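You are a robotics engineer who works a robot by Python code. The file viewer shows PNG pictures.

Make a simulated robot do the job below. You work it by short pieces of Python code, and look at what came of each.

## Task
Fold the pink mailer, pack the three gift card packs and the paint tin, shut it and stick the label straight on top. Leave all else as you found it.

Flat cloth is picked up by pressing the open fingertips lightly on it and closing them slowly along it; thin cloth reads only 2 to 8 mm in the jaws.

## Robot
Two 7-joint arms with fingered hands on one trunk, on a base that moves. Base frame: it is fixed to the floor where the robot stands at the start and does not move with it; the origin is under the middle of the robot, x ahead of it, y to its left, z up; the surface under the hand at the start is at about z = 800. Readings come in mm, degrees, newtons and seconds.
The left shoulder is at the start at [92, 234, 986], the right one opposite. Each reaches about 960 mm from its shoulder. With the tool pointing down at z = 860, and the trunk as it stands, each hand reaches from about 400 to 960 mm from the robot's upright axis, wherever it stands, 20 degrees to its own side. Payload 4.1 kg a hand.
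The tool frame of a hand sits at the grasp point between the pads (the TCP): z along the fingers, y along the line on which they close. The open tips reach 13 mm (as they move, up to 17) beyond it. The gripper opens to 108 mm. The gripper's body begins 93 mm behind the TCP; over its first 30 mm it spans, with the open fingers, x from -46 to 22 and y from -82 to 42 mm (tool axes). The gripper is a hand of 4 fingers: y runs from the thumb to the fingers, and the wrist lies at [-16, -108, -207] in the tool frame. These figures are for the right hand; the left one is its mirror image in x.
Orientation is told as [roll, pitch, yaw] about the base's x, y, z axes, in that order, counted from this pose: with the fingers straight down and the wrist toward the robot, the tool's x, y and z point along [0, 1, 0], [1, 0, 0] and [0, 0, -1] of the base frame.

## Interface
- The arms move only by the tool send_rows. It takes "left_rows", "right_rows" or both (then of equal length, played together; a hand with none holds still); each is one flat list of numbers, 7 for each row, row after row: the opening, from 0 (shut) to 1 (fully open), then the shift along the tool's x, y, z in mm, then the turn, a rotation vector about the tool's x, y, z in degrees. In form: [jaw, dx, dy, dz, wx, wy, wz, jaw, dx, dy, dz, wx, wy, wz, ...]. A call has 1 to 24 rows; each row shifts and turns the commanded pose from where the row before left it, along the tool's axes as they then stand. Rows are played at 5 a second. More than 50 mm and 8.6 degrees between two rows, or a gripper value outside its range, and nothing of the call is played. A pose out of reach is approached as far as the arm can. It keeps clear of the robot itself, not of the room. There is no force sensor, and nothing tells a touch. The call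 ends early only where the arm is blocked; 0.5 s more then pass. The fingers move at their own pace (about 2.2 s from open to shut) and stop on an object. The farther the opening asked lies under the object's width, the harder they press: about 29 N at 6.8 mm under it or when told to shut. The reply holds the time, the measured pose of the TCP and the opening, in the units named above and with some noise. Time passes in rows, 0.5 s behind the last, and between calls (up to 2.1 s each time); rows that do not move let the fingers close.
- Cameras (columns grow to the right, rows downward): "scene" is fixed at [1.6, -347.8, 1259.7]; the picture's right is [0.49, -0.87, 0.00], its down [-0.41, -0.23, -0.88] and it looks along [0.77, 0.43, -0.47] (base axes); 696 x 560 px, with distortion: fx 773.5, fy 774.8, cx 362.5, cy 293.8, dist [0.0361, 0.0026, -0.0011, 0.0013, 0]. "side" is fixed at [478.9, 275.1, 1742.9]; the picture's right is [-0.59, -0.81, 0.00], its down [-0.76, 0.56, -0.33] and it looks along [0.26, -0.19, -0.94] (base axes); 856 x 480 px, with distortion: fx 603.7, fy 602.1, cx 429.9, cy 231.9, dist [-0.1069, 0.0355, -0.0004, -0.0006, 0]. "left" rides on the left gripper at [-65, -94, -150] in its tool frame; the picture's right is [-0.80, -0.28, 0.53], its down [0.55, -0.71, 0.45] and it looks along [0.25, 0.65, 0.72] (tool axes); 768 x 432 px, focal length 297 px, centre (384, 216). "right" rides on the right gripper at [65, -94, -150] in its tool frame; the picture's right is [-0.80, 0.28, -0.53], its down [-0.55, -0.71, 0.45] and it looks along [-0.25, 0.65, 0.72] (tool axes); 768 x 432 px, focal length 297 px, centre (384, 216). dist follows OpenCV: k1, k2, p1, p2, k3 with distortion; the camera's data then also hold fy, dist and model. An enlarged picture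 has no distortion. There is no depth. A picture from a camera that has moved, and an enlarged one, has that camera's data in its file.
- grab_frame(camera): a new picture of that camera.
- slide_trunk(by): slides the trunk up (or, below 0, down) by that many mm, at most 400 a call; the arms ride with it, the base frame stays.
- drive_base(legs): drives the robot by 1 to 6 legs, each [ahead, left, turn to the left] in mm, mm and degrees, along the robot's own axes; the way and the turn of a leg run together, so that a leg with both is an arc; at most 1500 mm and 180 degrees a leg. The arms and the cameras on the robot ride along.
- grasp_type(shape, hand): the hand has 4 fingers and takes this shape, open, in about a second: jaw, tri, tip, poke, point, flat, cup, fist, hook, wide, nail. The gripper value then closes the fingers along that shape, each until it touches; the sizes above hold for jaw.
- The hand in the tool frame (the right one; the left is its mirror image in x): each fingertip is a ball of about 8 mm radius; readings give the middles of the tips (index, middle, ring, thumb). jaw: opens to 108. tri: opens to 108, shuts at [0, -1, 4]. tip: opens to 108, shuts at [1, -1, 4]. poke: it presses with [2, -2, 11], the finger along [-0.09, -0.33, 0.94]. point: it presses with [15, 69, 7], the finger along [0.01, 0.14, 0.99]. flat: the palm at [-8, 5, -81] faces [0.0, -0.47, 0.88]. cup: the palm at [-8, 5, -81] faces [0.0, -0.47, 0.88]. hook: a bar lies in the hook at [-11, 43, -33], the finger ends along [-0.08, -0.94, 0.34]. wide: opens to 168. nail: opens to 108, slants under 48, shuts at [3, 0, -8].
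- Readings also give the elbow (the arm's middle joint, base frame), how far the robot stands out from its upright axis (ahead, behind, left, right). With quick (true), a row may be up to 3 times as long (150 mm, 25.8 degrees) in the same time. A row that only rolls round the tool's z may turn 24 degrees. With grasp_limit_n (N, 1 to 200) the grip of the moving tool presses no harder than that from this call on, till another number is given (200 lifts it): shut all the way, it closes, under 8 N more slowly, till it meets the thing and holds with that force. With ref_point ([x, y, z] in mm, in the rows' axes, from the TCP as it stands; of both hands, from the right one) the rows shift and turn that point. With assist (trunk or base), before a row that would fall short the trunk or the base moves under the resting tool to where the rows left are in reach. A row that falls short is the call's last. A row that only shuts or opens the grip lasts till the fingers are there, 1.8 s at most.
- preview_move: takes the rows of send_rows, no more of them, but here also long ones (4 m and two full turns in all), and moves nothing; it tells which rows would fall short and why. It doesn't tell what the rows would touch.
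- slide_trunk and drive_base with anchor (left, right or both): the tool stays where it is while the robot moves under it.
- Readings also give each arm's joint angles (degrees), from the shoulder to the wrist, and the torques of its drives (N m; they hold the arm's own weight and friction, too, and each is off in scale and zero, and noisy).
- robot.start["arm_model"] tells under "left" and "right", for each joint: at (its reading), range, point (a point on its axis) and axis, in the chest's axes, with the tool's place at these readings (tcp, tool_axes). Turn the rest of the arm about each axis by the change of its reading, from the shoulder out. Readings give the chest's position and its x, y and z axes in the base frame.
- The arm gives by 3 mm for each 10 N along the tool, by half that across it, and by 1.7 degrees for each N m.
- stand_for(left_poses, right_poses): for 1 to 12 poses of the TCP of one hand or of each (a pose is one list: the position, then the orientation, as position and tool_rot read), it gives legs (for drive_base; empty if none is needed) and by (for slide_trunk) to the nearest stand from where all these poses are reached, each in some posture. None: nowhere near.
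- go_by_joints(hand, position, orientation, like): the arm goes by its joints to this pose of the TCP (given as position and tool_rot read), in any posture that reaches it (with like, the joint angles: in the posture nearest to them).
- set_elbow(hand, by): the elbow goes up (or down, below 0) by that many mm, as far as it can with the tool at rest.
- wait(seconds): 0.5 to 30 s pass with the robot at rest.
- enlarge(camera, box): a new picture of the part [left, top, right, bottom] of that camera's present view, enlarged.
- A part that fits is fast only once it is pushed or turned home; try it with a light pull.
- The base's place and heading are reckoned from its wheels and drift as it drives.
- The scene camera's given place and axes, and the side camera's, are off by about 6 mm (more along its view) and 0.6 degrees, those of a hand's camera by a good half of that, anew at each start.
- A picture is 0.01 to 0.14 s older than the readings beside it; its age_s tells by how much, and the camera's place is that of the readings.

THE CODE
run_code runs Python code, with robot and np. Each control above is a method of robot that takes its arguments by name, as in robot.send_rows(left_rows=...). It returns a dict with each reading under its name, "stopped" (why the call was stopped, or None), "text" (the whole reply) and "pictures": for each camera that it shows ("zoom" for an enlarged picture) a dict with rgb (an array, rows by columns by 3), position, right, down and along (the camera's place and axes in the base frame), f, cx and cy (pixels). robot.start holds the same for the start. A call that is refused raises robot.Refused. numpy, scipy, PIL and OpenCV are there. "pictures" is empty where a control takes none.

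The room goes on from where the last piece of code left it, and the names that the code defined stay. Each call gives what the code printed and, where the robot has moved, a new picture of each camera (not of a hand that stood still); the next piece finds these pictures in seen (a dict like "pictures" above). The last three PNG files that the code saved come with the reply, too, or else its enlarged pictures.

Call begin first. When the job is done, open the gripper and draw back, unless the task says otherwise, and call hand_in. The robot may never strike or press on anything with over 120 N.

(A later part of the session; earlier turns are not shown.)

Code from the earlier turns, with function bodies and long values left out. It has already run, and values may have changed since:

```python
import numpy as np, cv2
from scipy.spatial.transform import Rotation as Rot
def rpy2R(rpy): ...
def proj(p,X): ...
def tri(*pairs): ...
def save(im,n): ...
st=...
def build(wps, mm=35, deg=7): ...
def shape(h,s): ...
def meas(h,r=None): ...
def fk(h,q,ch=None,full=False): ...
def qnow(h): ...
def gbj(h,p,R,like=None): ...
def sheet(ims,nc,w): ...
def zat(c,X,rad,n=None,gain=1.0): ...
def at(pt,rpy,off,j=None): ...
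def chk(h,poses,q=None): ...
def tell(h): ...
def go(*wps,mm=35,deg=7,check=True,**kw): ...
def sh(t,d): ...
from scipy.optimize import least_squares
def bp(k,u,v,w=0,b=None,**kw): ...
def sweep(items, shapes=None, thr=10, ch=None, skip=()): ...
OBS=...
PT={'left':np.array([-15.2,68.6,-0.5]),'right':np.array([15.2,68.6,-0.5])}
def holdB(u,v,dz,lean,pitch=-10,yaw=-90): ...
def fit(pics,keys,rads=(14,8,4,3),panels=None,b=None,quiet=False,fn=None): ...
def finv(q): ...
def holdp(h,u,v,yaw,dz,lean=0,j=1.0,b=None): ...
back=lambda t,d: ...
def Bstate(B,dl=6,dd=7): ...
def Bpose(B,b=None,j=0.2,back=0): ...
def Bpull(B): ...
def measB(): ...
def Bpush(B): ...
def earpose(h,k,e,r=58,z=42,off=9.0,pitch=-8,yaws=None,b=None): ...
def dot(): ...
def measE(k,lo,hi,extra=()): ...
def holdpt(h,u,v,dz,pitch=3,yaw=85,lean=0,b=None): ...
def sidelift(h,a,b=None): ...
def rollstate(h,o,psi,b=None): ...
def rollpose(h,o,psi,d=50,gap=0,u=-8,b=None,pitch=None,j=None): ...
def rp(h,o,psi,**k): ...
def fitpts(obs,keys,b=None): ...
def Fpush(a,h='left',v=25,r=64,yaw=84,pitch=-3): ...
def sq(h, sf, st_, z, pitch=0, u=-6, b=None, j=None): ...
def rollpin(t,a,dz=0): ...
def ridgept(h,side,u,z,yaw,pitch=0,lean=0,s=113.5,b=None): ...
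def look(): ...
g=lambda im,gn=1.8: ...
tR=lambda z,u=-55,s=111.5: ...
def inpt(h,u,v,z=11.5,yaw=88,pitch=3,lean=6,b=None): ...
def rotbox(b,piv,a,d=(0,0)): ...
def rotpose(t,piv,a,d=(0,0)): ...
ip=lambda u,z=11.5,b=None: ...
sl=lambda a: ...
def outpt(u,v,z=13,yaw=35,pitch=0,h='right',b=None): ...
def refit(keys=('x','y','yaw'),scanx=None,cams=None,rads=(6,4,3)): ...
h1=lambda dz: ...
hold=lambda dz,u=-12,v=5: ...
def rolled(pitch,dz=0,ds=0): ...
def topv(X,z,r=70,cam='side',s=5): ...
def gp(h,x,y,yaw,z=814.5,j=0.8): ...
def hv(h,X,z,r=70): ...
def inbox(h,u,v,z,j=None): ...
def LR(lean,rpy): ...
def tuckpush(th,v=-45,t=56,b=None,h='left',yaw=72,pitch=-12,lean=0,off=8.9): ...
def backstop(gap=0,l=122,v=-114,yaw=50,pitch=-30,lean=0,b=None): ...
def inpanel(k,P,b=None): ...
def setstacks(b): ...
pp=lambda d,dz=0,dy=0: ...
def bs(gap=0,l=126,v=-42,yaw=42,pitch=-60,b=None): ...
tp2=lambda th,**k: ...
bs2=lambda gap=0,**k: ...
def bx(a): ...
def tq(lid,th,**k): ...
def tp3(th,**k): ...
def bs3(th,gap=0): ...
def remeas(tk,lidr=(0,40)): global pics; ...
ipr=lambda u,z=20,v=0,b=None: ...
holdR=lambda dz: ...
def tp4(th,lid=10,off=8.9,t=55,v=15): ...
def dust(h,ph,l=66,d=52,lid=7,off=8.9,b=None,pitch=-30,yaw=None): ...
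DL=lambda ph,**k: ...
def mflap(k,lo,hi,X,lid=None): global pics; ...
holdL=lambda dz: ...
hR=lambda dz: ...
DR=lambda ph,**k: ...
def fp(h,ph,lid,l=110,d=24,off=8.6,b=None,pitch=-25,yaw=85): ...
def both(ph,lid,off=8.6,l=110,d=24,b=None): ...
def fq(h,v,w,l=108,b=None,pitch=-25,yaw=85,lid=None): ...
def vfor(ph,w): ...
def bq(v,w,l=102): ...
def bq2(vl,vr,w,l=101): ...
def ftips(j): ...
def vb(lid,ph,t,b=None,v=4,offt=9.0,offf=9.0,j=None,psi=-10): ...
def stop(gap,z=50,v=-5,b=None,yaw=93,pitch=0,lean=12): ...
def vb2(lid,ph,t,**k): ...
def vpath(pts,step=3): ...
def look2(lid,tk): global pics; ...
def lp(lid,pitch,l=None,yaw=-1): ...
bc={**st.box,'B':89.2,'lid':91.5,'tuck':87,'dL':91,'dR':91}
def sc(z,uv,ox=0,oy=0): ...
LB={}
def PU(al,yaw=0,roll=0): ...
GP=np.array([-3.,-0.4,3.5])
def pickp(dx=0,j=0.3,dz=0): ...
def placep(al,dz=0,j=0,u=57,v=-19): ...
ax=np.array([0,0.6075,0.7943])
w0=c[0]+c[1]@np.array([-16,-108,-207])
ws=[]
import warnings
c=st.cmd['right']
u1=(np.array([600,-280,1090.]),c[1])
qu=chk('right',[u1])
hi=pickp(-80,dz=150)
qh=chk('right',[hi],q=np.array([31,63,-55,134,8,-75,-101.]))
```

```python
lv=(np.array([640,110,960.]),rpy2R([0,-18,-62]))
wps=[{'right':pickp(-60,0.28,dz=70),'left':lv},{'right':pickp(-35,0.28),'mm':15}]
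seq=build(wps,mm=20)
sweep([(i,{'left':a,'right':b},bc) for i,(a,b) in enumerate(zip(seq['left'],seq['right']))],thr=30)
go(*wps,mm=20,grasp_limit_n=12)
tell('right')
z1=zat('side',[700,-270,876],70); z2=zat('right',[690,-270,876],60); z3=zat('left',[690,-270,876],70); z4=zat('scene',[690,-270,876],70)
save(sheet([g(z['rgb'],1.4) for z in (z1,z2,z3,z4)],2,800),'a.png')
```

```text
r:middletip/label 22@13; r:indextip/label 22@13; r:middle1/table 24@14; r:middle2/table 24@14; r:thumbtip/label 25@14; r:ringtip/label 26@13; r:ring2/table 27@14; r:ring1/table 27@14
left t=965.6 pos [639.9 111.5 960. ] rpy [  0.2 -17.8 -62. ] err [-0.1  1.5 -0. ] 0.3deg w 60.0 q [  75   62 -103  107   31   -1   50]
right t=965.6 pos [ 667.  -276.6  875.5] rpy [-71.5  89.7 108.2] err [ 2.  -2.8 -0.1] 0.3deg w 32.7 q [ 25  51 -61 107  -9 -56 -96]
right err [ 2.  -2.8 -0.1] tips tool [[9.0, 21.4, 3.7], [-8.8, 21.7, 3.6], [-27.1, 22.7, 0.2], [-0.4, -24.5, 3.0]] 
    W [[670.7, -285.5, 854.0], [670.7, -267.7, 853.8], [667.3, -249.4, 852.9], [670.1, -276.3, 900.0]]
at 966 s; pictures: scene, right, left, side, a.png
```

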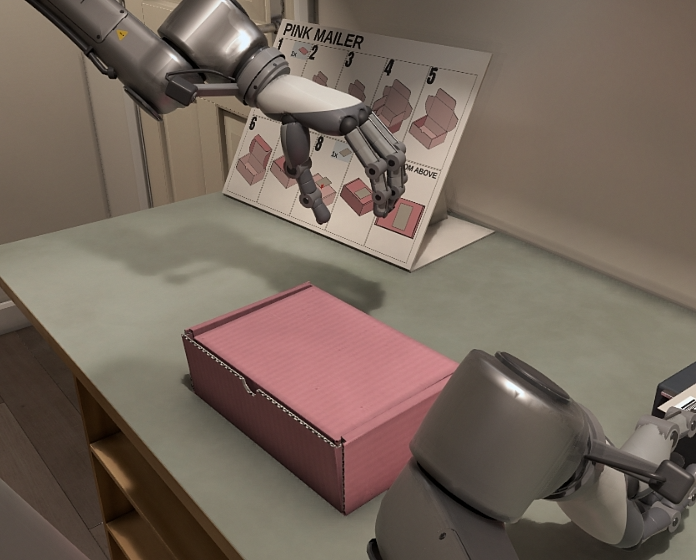

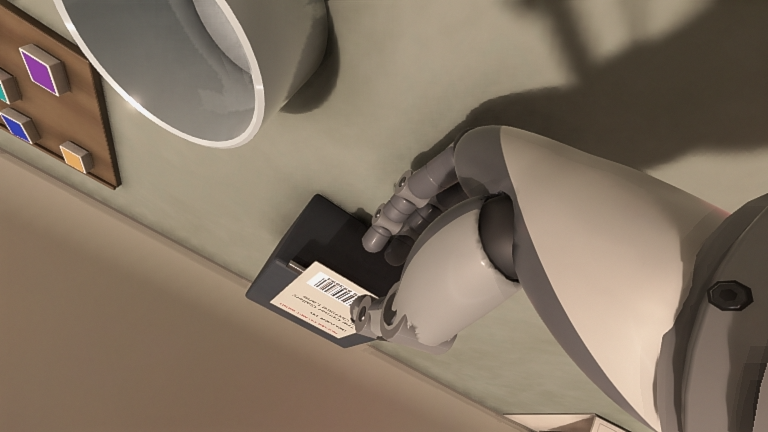

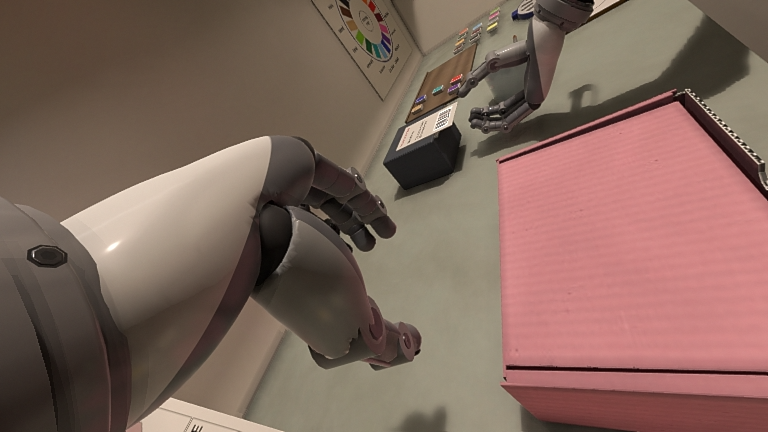

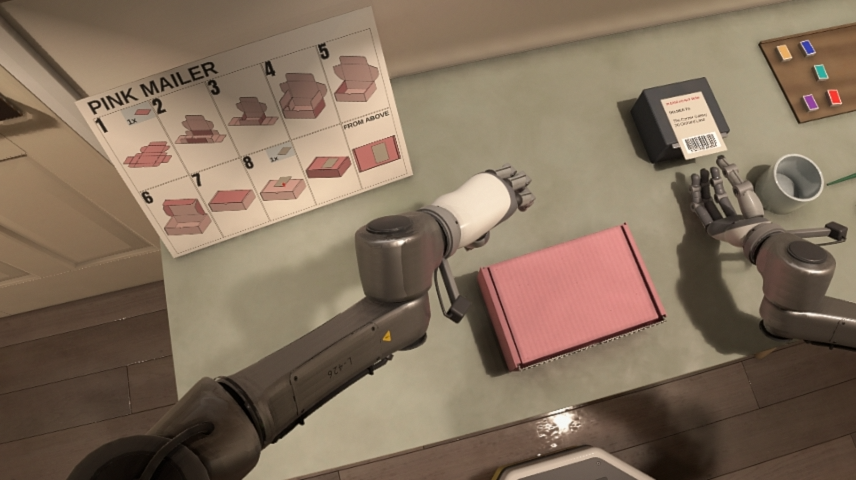

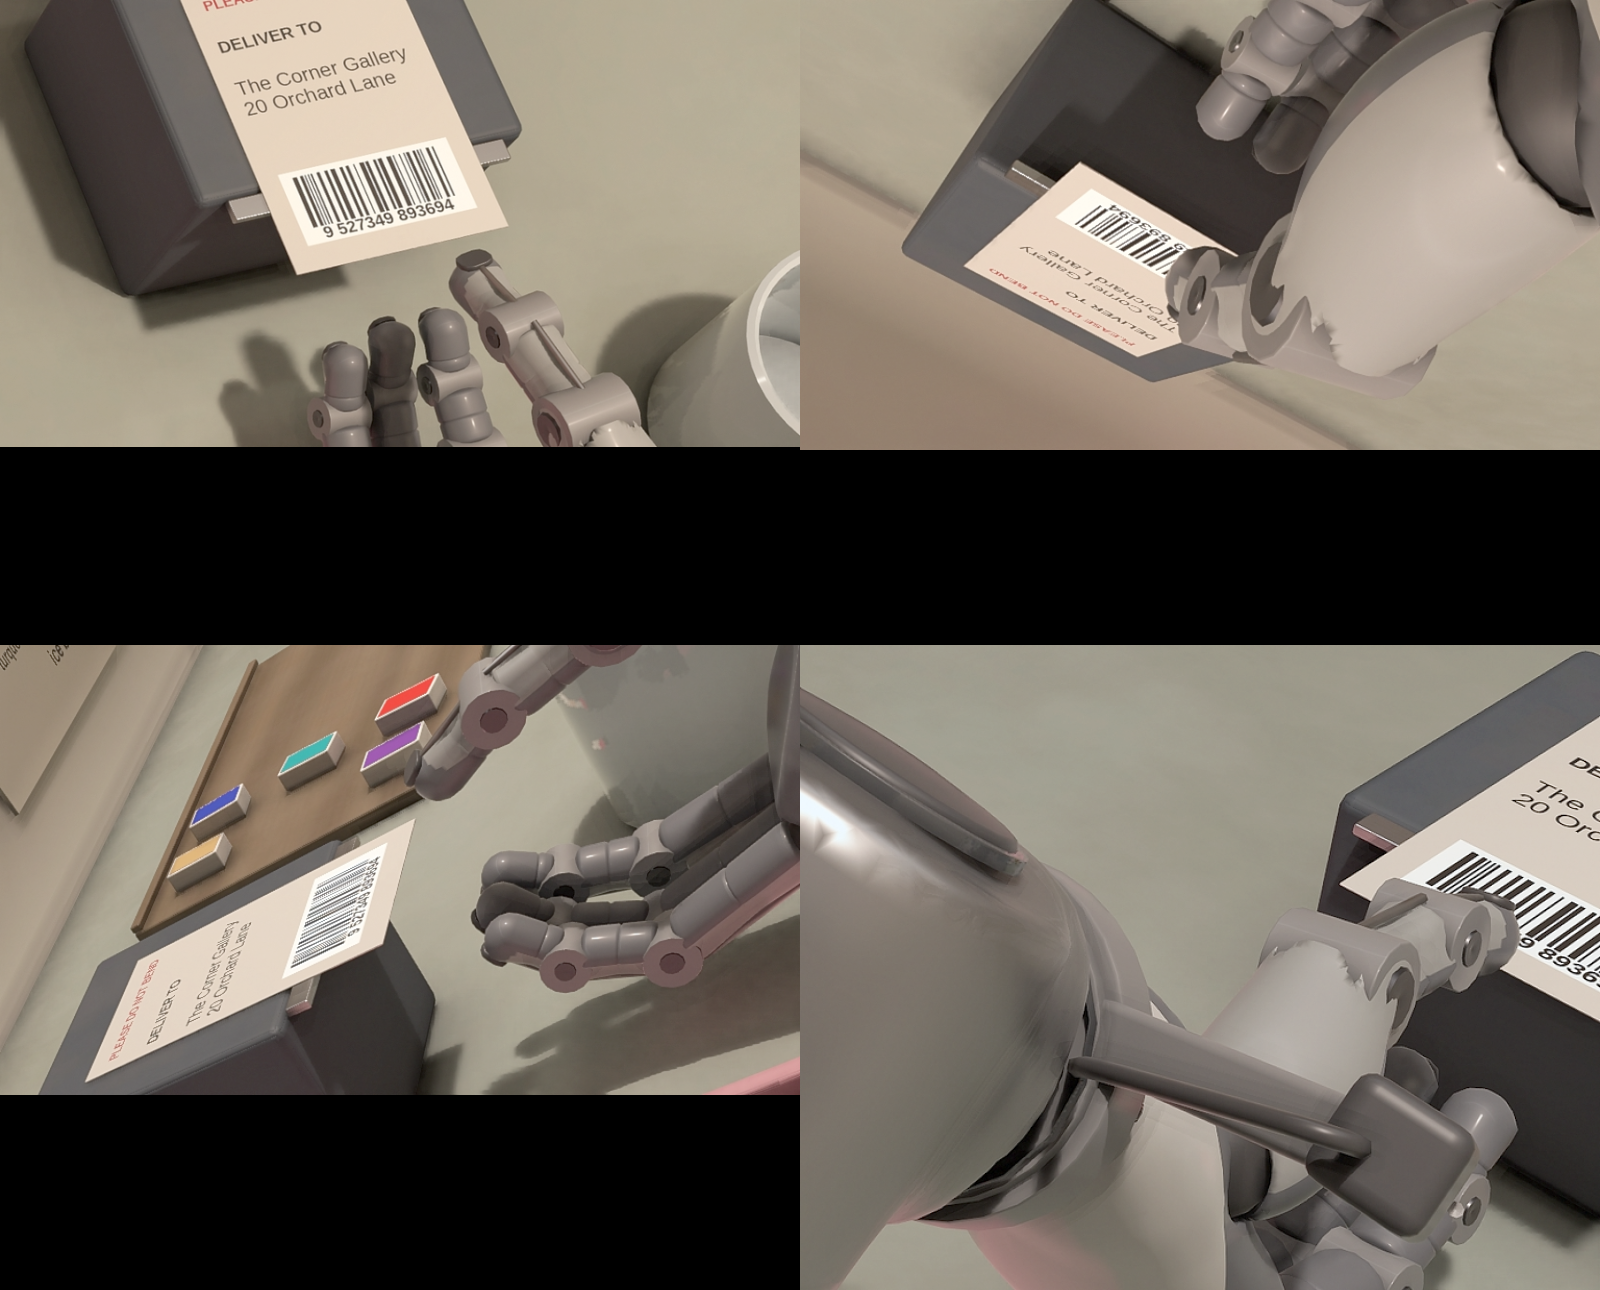

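```python
for k,uv in (('NR',(1081,163)),('FR',(964,266))):
    print(k,proj(z2,LB[k]),sc(z2,uv,800))
for k,uv in (('NR',(414,819)),('NL',(383,943))):
    print(k,proj(z3,LB[k]),sc(z3,uv,0,645))
print(tri((z1,sc(z1,(508,225))),(z2,sc(z2,(1081,163),800)),(z3,sc(z3,(414,819),0,645))))
CR=np.array([-1.7,2.5,0.])
go({'right':sh(pickp(0.5,0.28),CR),'mm':7})
tell('right')
z1=zat('side',[705,-270,876],55); z2=zat('right',[705,-270,876],45); z3=zat('left',[705,-270,876],55)
save(sheet([g(z['rgb'],1.4) for z in (z1,z2,z3)],2,800),'a.png')
```

```text
NR [[259.9 150.2]] (269.74, 156.46)
FR [[153.4 252.1]] (157.42, 255.34)
NR [[392.3 165. ]] (397.41999999999996, 167.01999999999998)
NL [[360.6 285.7]] (367.65999999999997, 286.06)
(array([ 692.1, -306.6,  876.4]), [1.1917606245189063, 0.6422677046330948, 1.2104115143444931])
right t=967.1 pos [ 699.3 -271.7  875.4] rpy [-79.4  89.8 100.4] err [ 0.4 -0.4 -0.2] 0.2deg w 31.9 q [ 29  49 -62 102  -6 -54 -97]
right err [ 0.4 -0.4 -0.2] tips tool [[9.1, 23.9, 3.5], [-9.9, 23.0, 3.8], [-27.1, 22.7, 0.2], [-0.4, -24.5, 3.0]] 
    W [[702.8, -280.7, 851.5], [703.1, -261.8, 852.4], [699.6, -244.5, 852.8], [702.3, -271.4, 899.9]]
at 967 s; pictures: scene, right, side, a.png
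```

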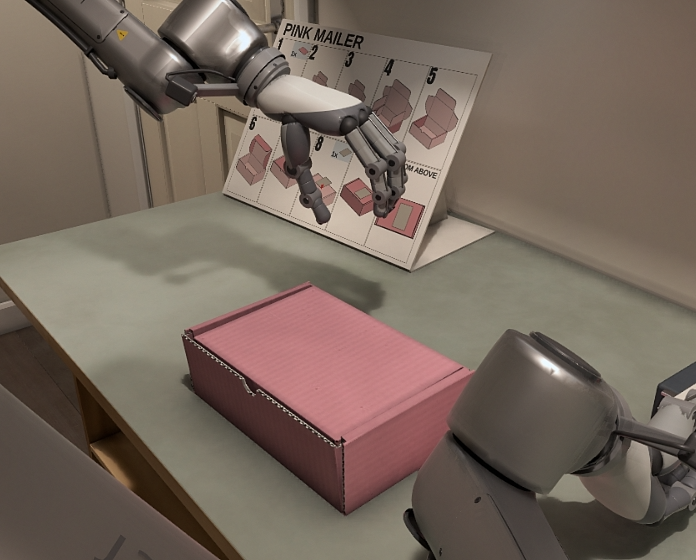

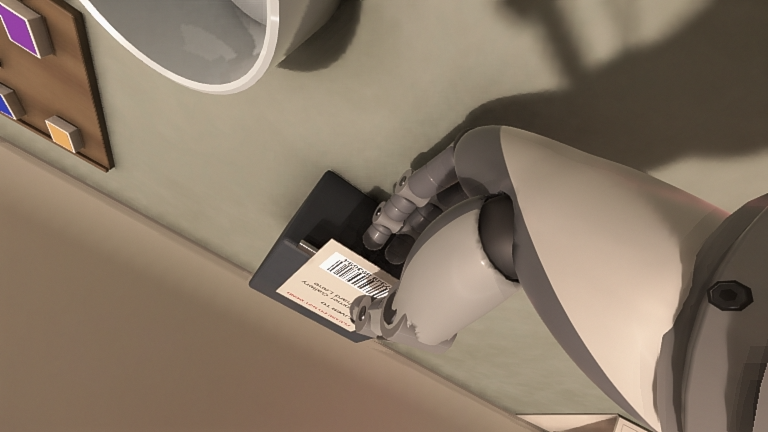

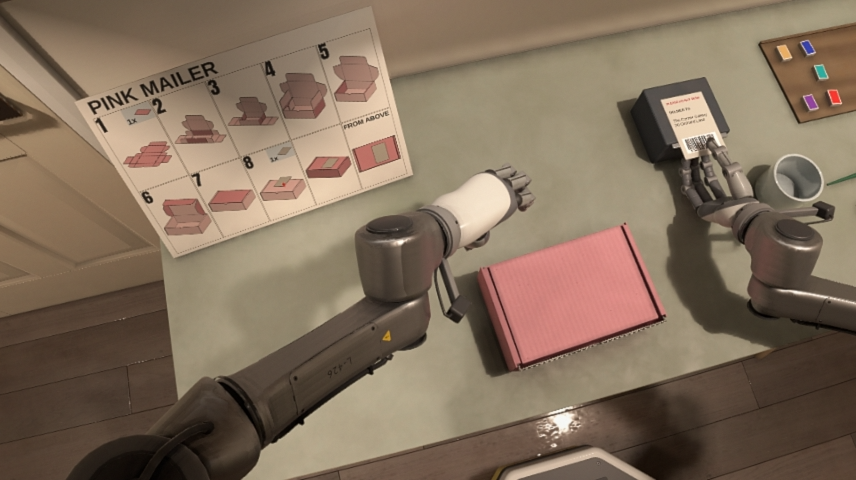

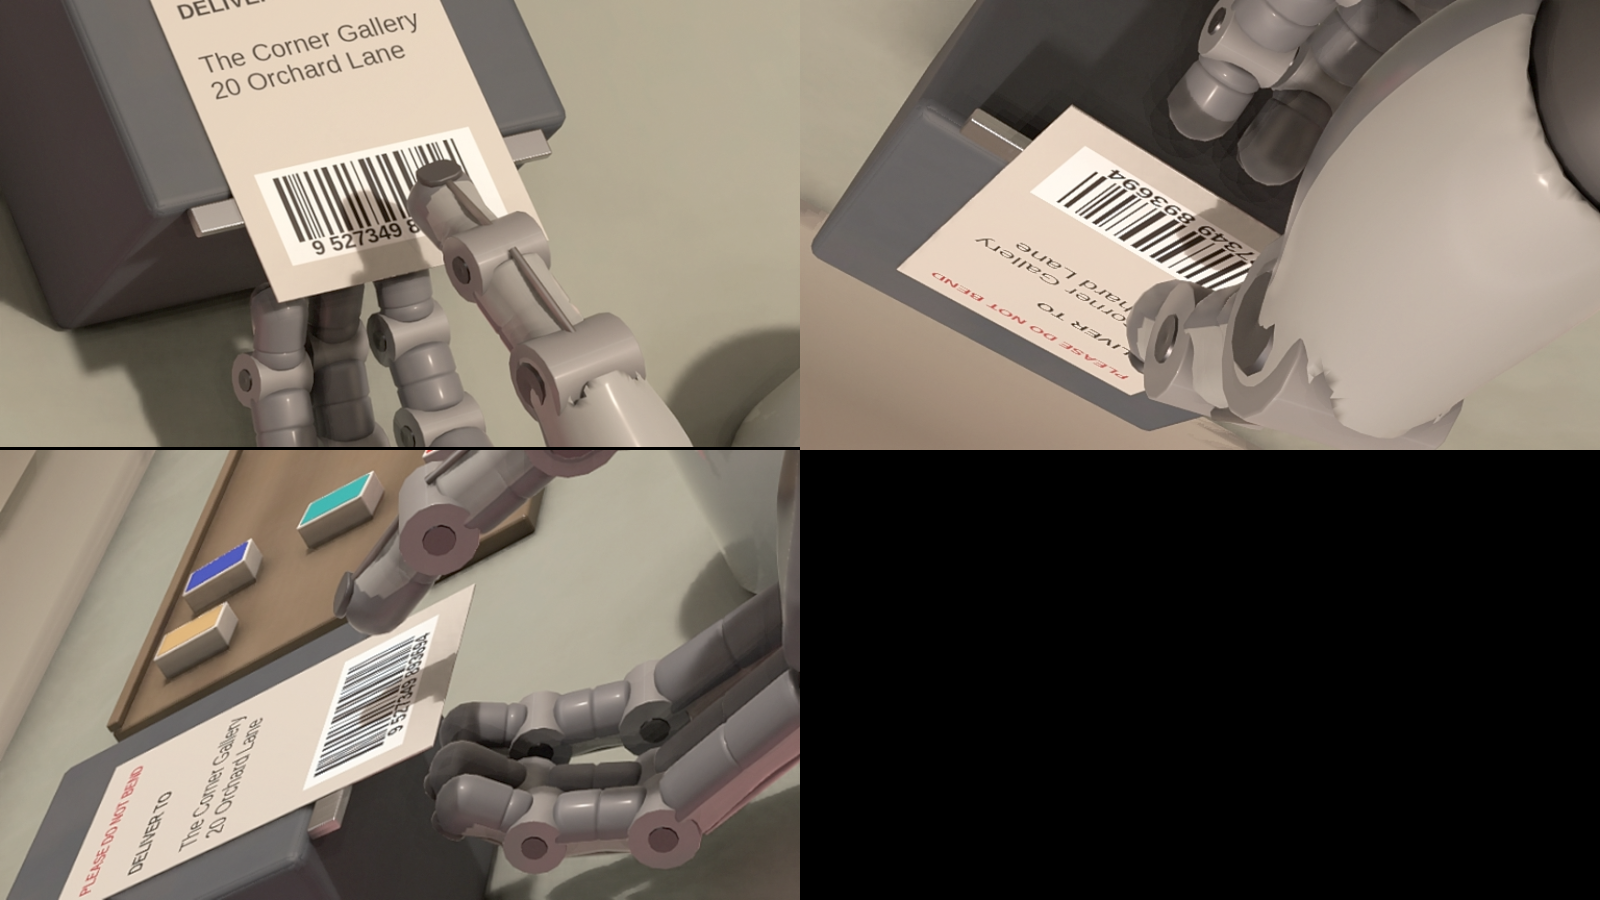

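```python
go({'right':sh(st.cmd['right'],[1.2,0,0.2]),'n':2})
go({'right':(None,None,0.0),'n':5},{'right':(None,None,0.0),'n':4},grasp_limit_n=12)
tell('right')
z1=zat('side',[735,-270,876],70); z2=zat('right',[715,-270,876],55); z3=zat('left',[725,-270,876],70)
save(sheet([g(z['rgb'],1.4) for z in (z1,z2,z3)],2,800),'a.png')
```

```text
right t=967.7 pos [ 701.3 -271.4  874.3] rpy [-77.5  89.8 102.2] err [ 1.3 -0.1 -1.5] 0.2deg w 31.9 q [ 29  49 -62 101  -6 -54 -97]
right t=972.0 pos [ 701.3 -271.5  874.4] rpy [-81.3  89.9  98.6] err [ 1.2 -0.2 -1.4] 0.2deg w 0.7 q [ 29  49 -62 101  -6 -54 -97]
right err [ 1.2 -0.2 -1.4] tips tool [[8.6, 5.5, 3.9], [-10.8, 5.3, 3.5], [-27.6, 5.2, -0.3], [1.1, -7.5, 1.8]] 
    W [[705.1, -280.1, 868.9], [704.8, -260.7, 869.1], [701.0, -243.9, 869.2], [703.1, -272.6, 881.9]]
at 972 s; pictures: scene, right, side, a.png
```

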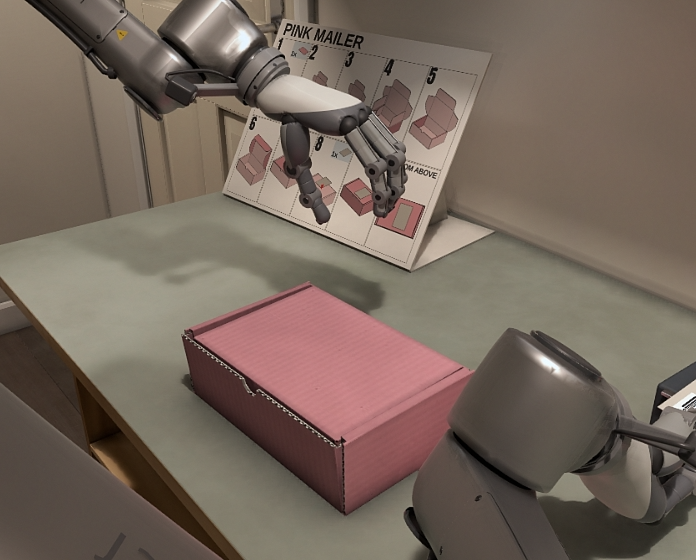

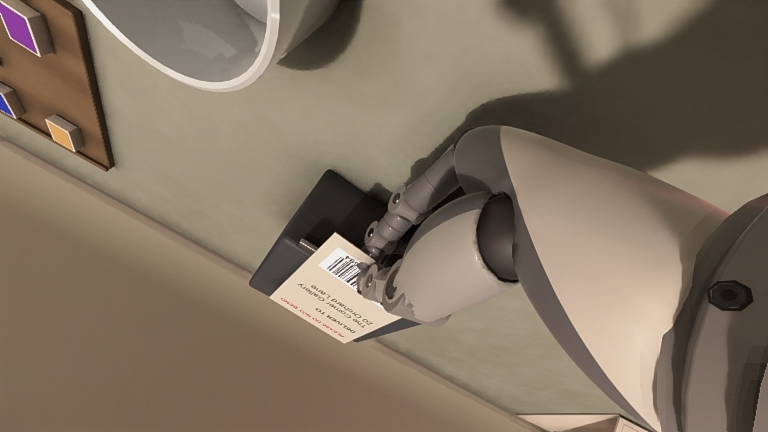

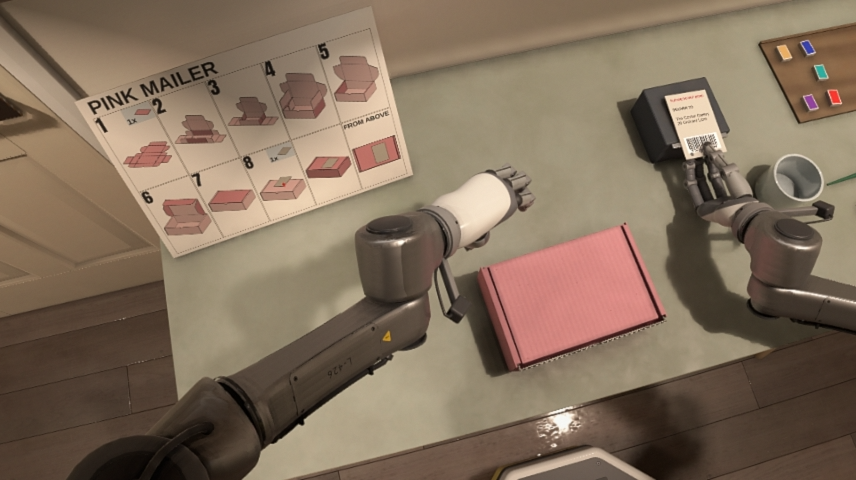

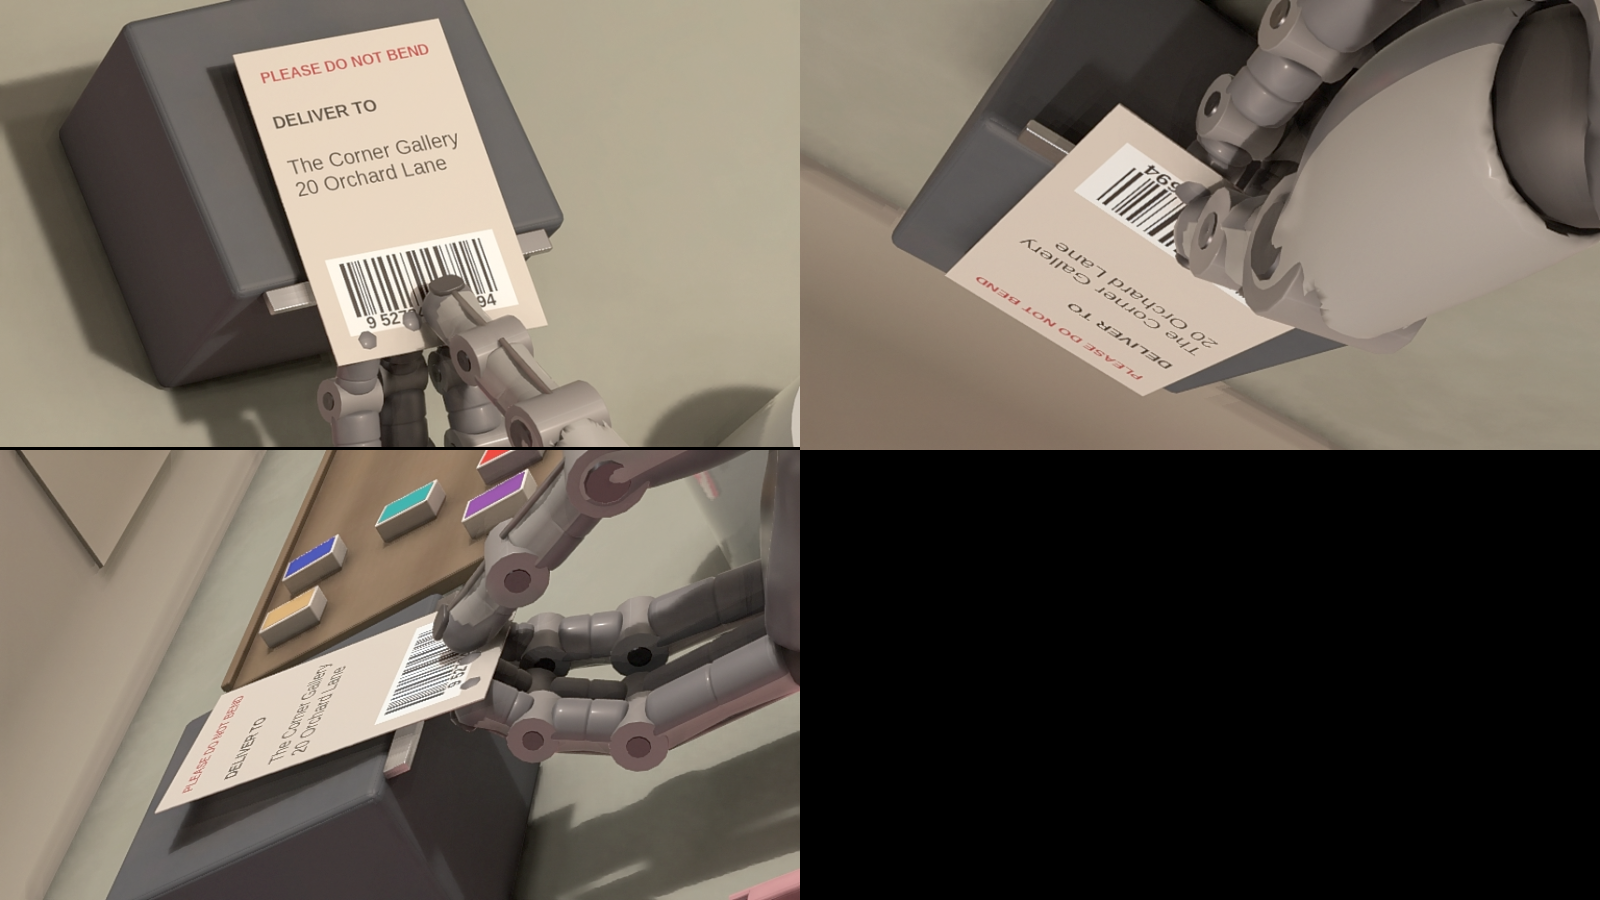

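```python
c=st.cmd['right']
go({'right':sh(c,[-4,0,15]),'mm':5},{'right':sh(c,[-50,20,70]),'mm':12})
del OBS['label']
tell('right')
def labpics():
    p,R=meas('right'); X=p+R@np.array([0,-6,50.])
    return [zat('side',X,72),zat('right',X,62),zat('left',X,75)]
zs=labpics()
save(sheet([g(z['rgb'],1.2) for z in zs],2,800),'a.png')
```

```text
right t=974.8 pos [ 649.2 -250.7  947.2] rpy [-59.   89.8 120.8] err [-0.8  0.6  1.4] 0.2deg w 0.7 q [ 29  54 -61 119  -3 -67 -99]
right err [-0.8  0.6  1.4] tips tool [[8.6, 5.5, 3.9], [-9.7, 4.4, 3.1], [-27.1, 4.2, 0.2], [1.1, -7.5, 1.8]] 
    W [[653.1, -259.3, 941.7], [652.4, -241.0, 942.8], [649.5, -223.6, 943.1], [651.1, -251.8, 954.7]]
at 975 s; pictures: scene, right, side, a.png
```

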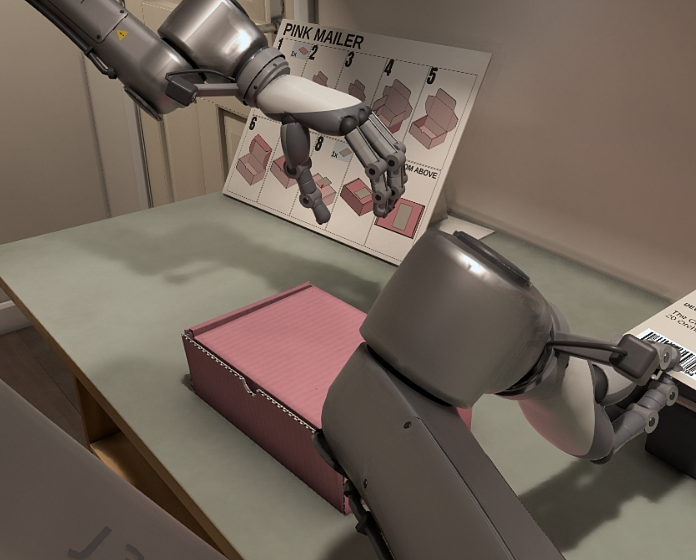

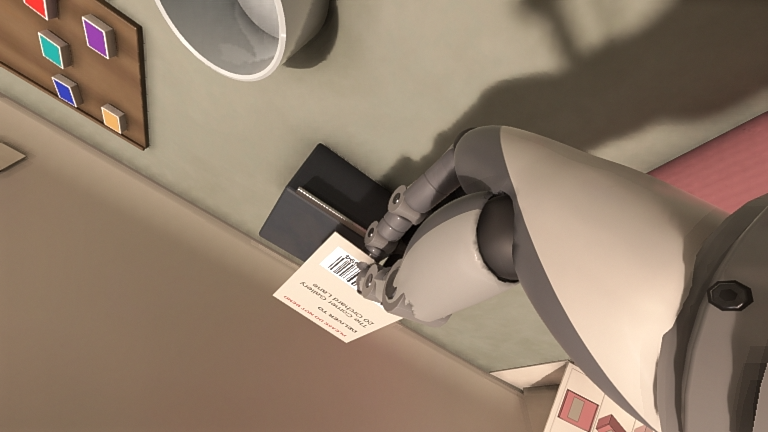

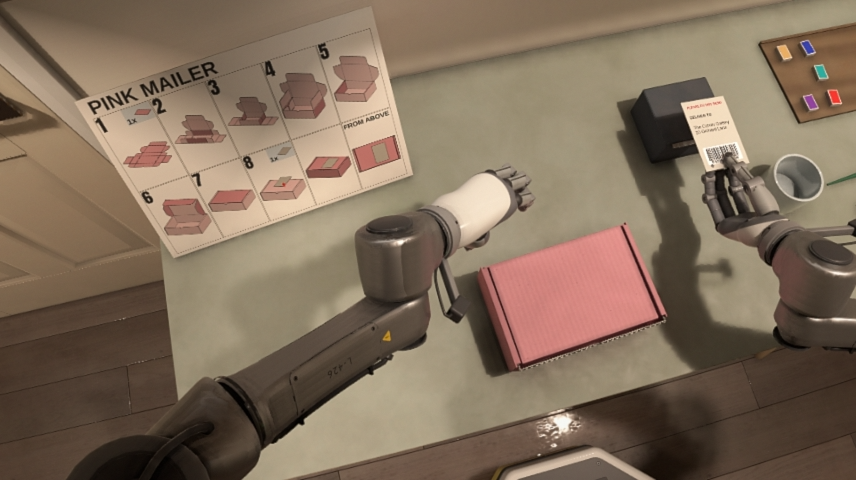

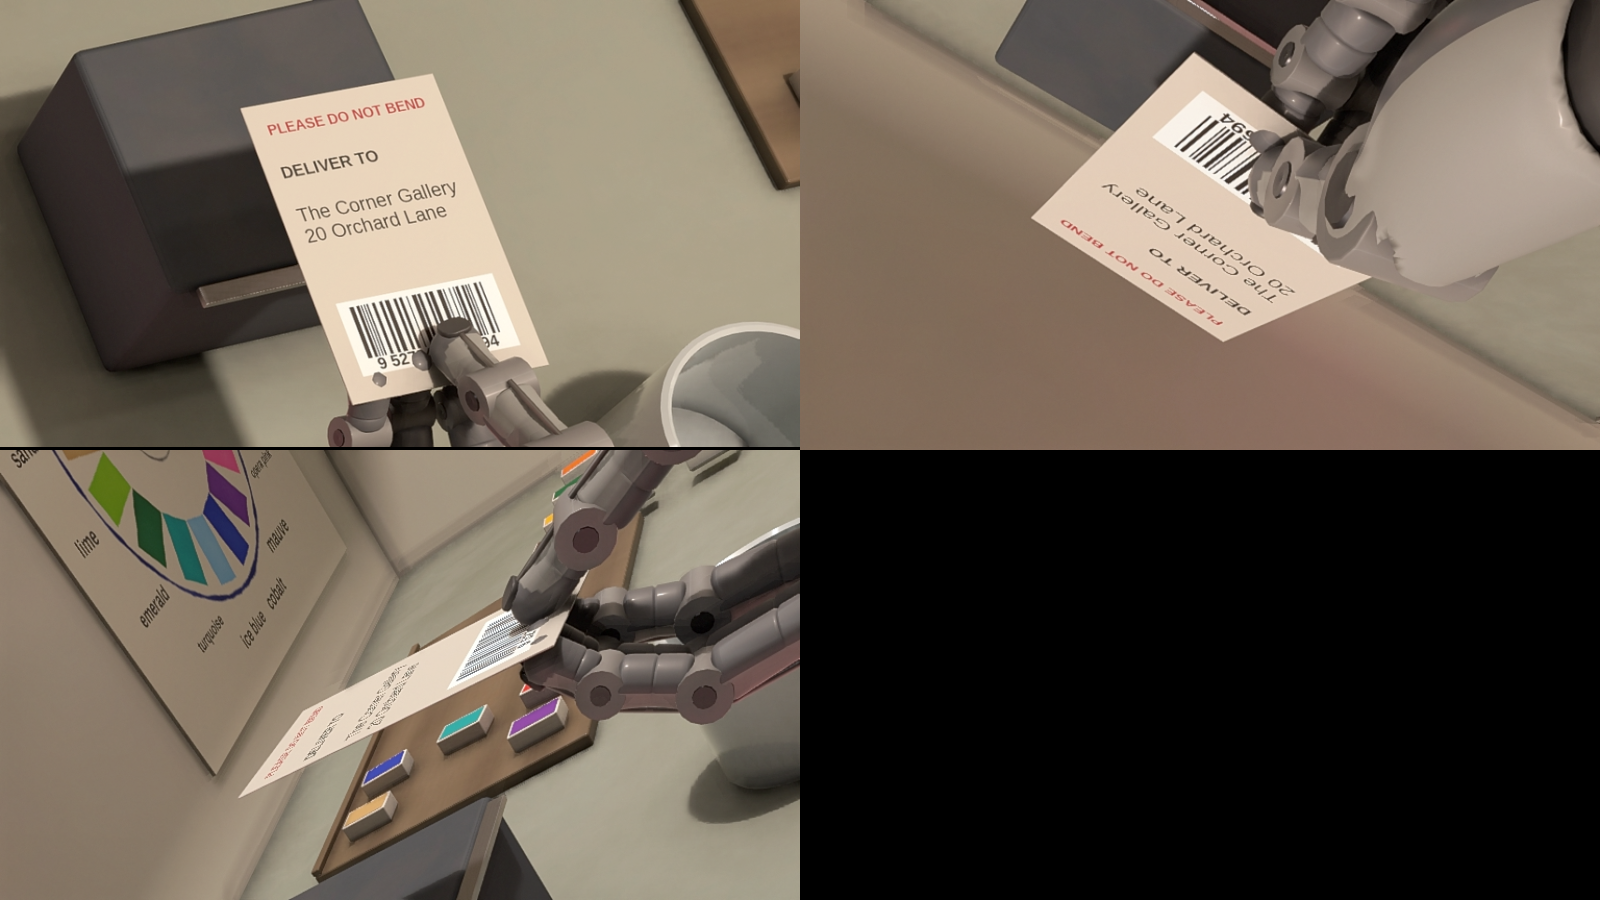

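```python
LC={'NL':(-57,38.1),'NR':(-57,-38.1),'FL':(57,38.1),'FR':(57,-38.1)}
def labfit(obs,x0):
    def res(x):
        R=Rot.from_euler('xyz',x[3:],degrees=True).as_matrix(); o=[]
        for z,k,uv in obs:
            X=x[:3]+R@np.array([*LC[k],0]); d=abs((X-z['position'])@z['along'])
            o+=list((proj(z,X)[0]-uv)*d/z['f'])
        return np.array(o)
    s=least_squares(res,np.array(x0,float)); print('label',s.x,'res mm',np.abs(s.fun).max().round(1),np.sqrt((s.fun**2).mean()).round(2))
    return s.x[:3],Rot.from_euler('xyz',s.x[3:],degrees=True).as_matrix()
obs=[(zs[0],k,sc(zs[0],uv)) for k,uv in (('FL',(241,108)),('FR',(432,74)),('NR',(548,364)),('NL',(353,404)))]
obs+=[(zs[1],k,sc(zs[1],uv,800)) for k,uv in (('NR',(1195,53)),('FR',(1031,218)),('FL',(1223,341)))]
obs+=[(zs[2],k,sc(zs[2],uv,0,450)) for k,uv in (('FL',(238,797)),('NL',(555,644)))]
Lp,LRm=labfit(obs,[695,-248,955,0,-8,0])
p,R=meas('right'); Lt=R.T@(Lp-p); LRt=R.T@LRm; print('in tool',Lt,LRt.round(3).tolist())
pics=refit(('x','y','yaw'),rads=(4,3)); bc={**bc,**{k:st.box[k] for k in('x','y','yaw')}}
def labpose(al,dz=0,u=57,v=-19,j=0,dyaw=0):
    Rl=Rot.from_euler('xyz',[0,al,bc['yaw']+dyaw],degrees=True).as_matrix(); far=bp('floor',u,v,b=bc); far[2]=875.7+dz
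    R=Rl@LRt.T; c=far-Rl@np.array([57,0,0.]); return (c-R@Lt,R,j)
for al in (11,13,15,17): print(al,end=' '); sweep([('place',{'right':labpose(al)},bc),('open',{'right':labpose(al,j=0.1)},bc)],shapes={'right':'jaw'},thr=10)
chk('right',[labpose(14,80),labpose(14,0)])
```

```text
label [ 696.7 -249.1  952.7    4.    -4.5   -0.5] res mm 1.6 0.8
in tool [-1.8 -5.6 47.4] [[0.005, -0.998, 0.067], [-0.08, -0.067, -0.995], [0.997, -0.0, -0.08]]
fit {'x': 530.7, 'y': 16.8, 'yaw': 3.6} n 680 med 0.94 {}
11 r:middle2/F -11@open; r:ring2/tuck -10@open; r:ring2/lid -10@open; r:middle2/lid -10@open; r:middletip/lid -10@open; r:middle2/tuck -9@open; r:ringtip/lid -9@open; r:ring2/F -7@open; r:middle1/F -7@place; r:ring1/F -4@place; r:ringtip/tuck -4@open; r:index2/F -3@open; r:middletip/tuck -2@open; r:index2/lid -2@open; r:indextip/lid -2@open; r:index2/tuck -2@open; r:index1/F -2@open; r:middle1/tuck 4@place; r:middle1/lid 4@place; r:indextip/tuck 5@open; r:ring1/tuck 6@place; r:ring1/lid 6@place; r:index1/tuck 7@open; r:index1/lid 7@open; r:ringtip/F 8@open; r:middletip/F 9@open
13 r:middle2/F -10@open; r:middle2/lid -7@open; r:middle2/tuck -6@open; r:middle1/F -6@place; r:middletip/lid -6@open; r:ring2/F -6@open; r:ring2/lid -5@open; r:ring2/tuck -5@open; r:ringtip/lid -4@open; r:ring1/F -3@place; r:ringtip/tuck -2@open; r:middletip/tuck -1@open; r:index2/F 2@open; r:index2/lid 2@open; r:indextip/lid 2@open; r:index2/tuck 3@open; r:index1/F 3@open; r:middle1/tuck 5@place; r:middle1/lid 5@place; r:ring1/tuck 7@place; r:ring1/lid 7@place; r:indextip/tuck 7@open; r:ringtip/F 9@open; r:middletip/F 9@open; r:index1/tuck 10@open; r:index1/lid 10@open
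15 r:middle2/F -5@open; r:middle1/F -3@open; r:middle2/lid -2@open; r:ring2/F -2@open; r:middle2/tuck -2@open; r:middletip/lid -1@open; r:ring2/lid -1@open; r:ring2/tuck -1@open; r:ring1/F -0@open; r:ringtip/lid 0@open; r:middletip/tuck 2@open; r:ringtip/tuck 2@open; r:indextip/lid 6@open; r:index2/lid 6@open; r:middle1/tuck 6@place; r:middle1/lid 6@place; r:index2/F 7@open; r:index2/tuck 7@open; r:index1/F 7@open; r:ring1/tuck 9@place; r:ring1/lid 9@place
17 r:middle2/F -0@open; r:middle1/F 1@open; r:middle2/lid 2@open; r:middle2/tuck 2@open; r:ring2/F 2@open; r:middletip/lid 3@open; r:ring1/F 3@open; r:ring2/lid 4@open; r:ring2/tuck 4@open; r:ringtip/lid 4@open; r:middletip/tuck 5@open; r:ringtip/tuck 6@open; r:middle1/tuck 9@open; r:middle1/lid 9@open; r:indextip/lid 10@open
right [487.1  -7.1 979.5] [  11.3   71.  -164.5] q [  60   27  -87  136   26 -111  -73] e 0.0 0.0 elbow [ 418.2 -318.1 1103.7] wrist [ 323.9    6.4 1146.8]
right [487.1  -7.1 899.5] [  11.3   71.  -164.5] q [  55   26  -95  127   17 -102  -72] e 0.0 0.0 elbow [ 397.4 -325.2 1071.7] wrist [ 323.9    6.4 1066.8]
at 975 s; pictures: none, as the robot has not moved
```

```python
def pin(u,v,dz,yaw=95,pitch=-20):
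    P=bp('floor',u,v,b=bc); P[2]=875.7+7.3+dz
    return at(P,[0,pitch,bc['yaw']-yaw],PT['left'])
go({'left':(np.array([620,170,990.]),rpy2R([0,-20,-80]))})
shape('left','point')
wps=[{'right':(np.array([560,-140,1000.]),labpose(10)[1],0),'left':pin(46,70,70)},{'right':labpose(19,60),'left':pin(46,70,45)}]
seq=build(wps,mm=20)
sweep([(i,{'left':a,'right':b},bc) for i,(a,b) in enumerate(zip(seq['left'],seq['right']))],thr=30)
go(*wps,mm=20,deg=4)
tell('right')
zs=labpics(); zs.append(zat('scene',meas('right')[0]+[45,0,-15],80))
save(sheet([g(z['rgb'],1.2) for z in zs],2,800),'a.png')
```

```text
left t=975.9 pos [620.1 168.8 992.6] rpy [  0.  -19.8 -79.6] err [ 0.1 -1.2  2.6] 0.4deg w 60.0 q [  89   64 -124   97   22   31   53]
left point [[-15.8, 71.0, -2.3], [11.0, -9.0, -55.0], [26.6, -11.5, -62.1], [-10.4, 35.7, -27.5]]
all clear
left t=982.0 pos [589.3 156.1 904.6] rpy [  0.1 -19.8 -91.1] err [0.2 2.8 0.5] 0.4deg w 0.1 q [  80   57 -124   90   18   38   45]
right t=982.0 pos [489.6  -6.7 968.9] rpy [   9.1   66.1 -166.6] err [0.  0.2 0.6] 0.1deg w 0.4 q [  49   23  -76  134   25 -116  -85]
right err [0.  0.2 0.6] tips tool [[8.0, 6.3, 3.4], [-9.9, 5.6, 3.3], [-27.0, 2.5, 0.3], [1.1, -7.5, 1.8]] 
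    W [[491.0, -15.1, 962.3], [489.6, 2.8, 961.8], [486.5, 19.9, 964.8], [494.3, -7.0, 975.1]]
at 982 s; pictures: scene, right, left, side, a.png
```

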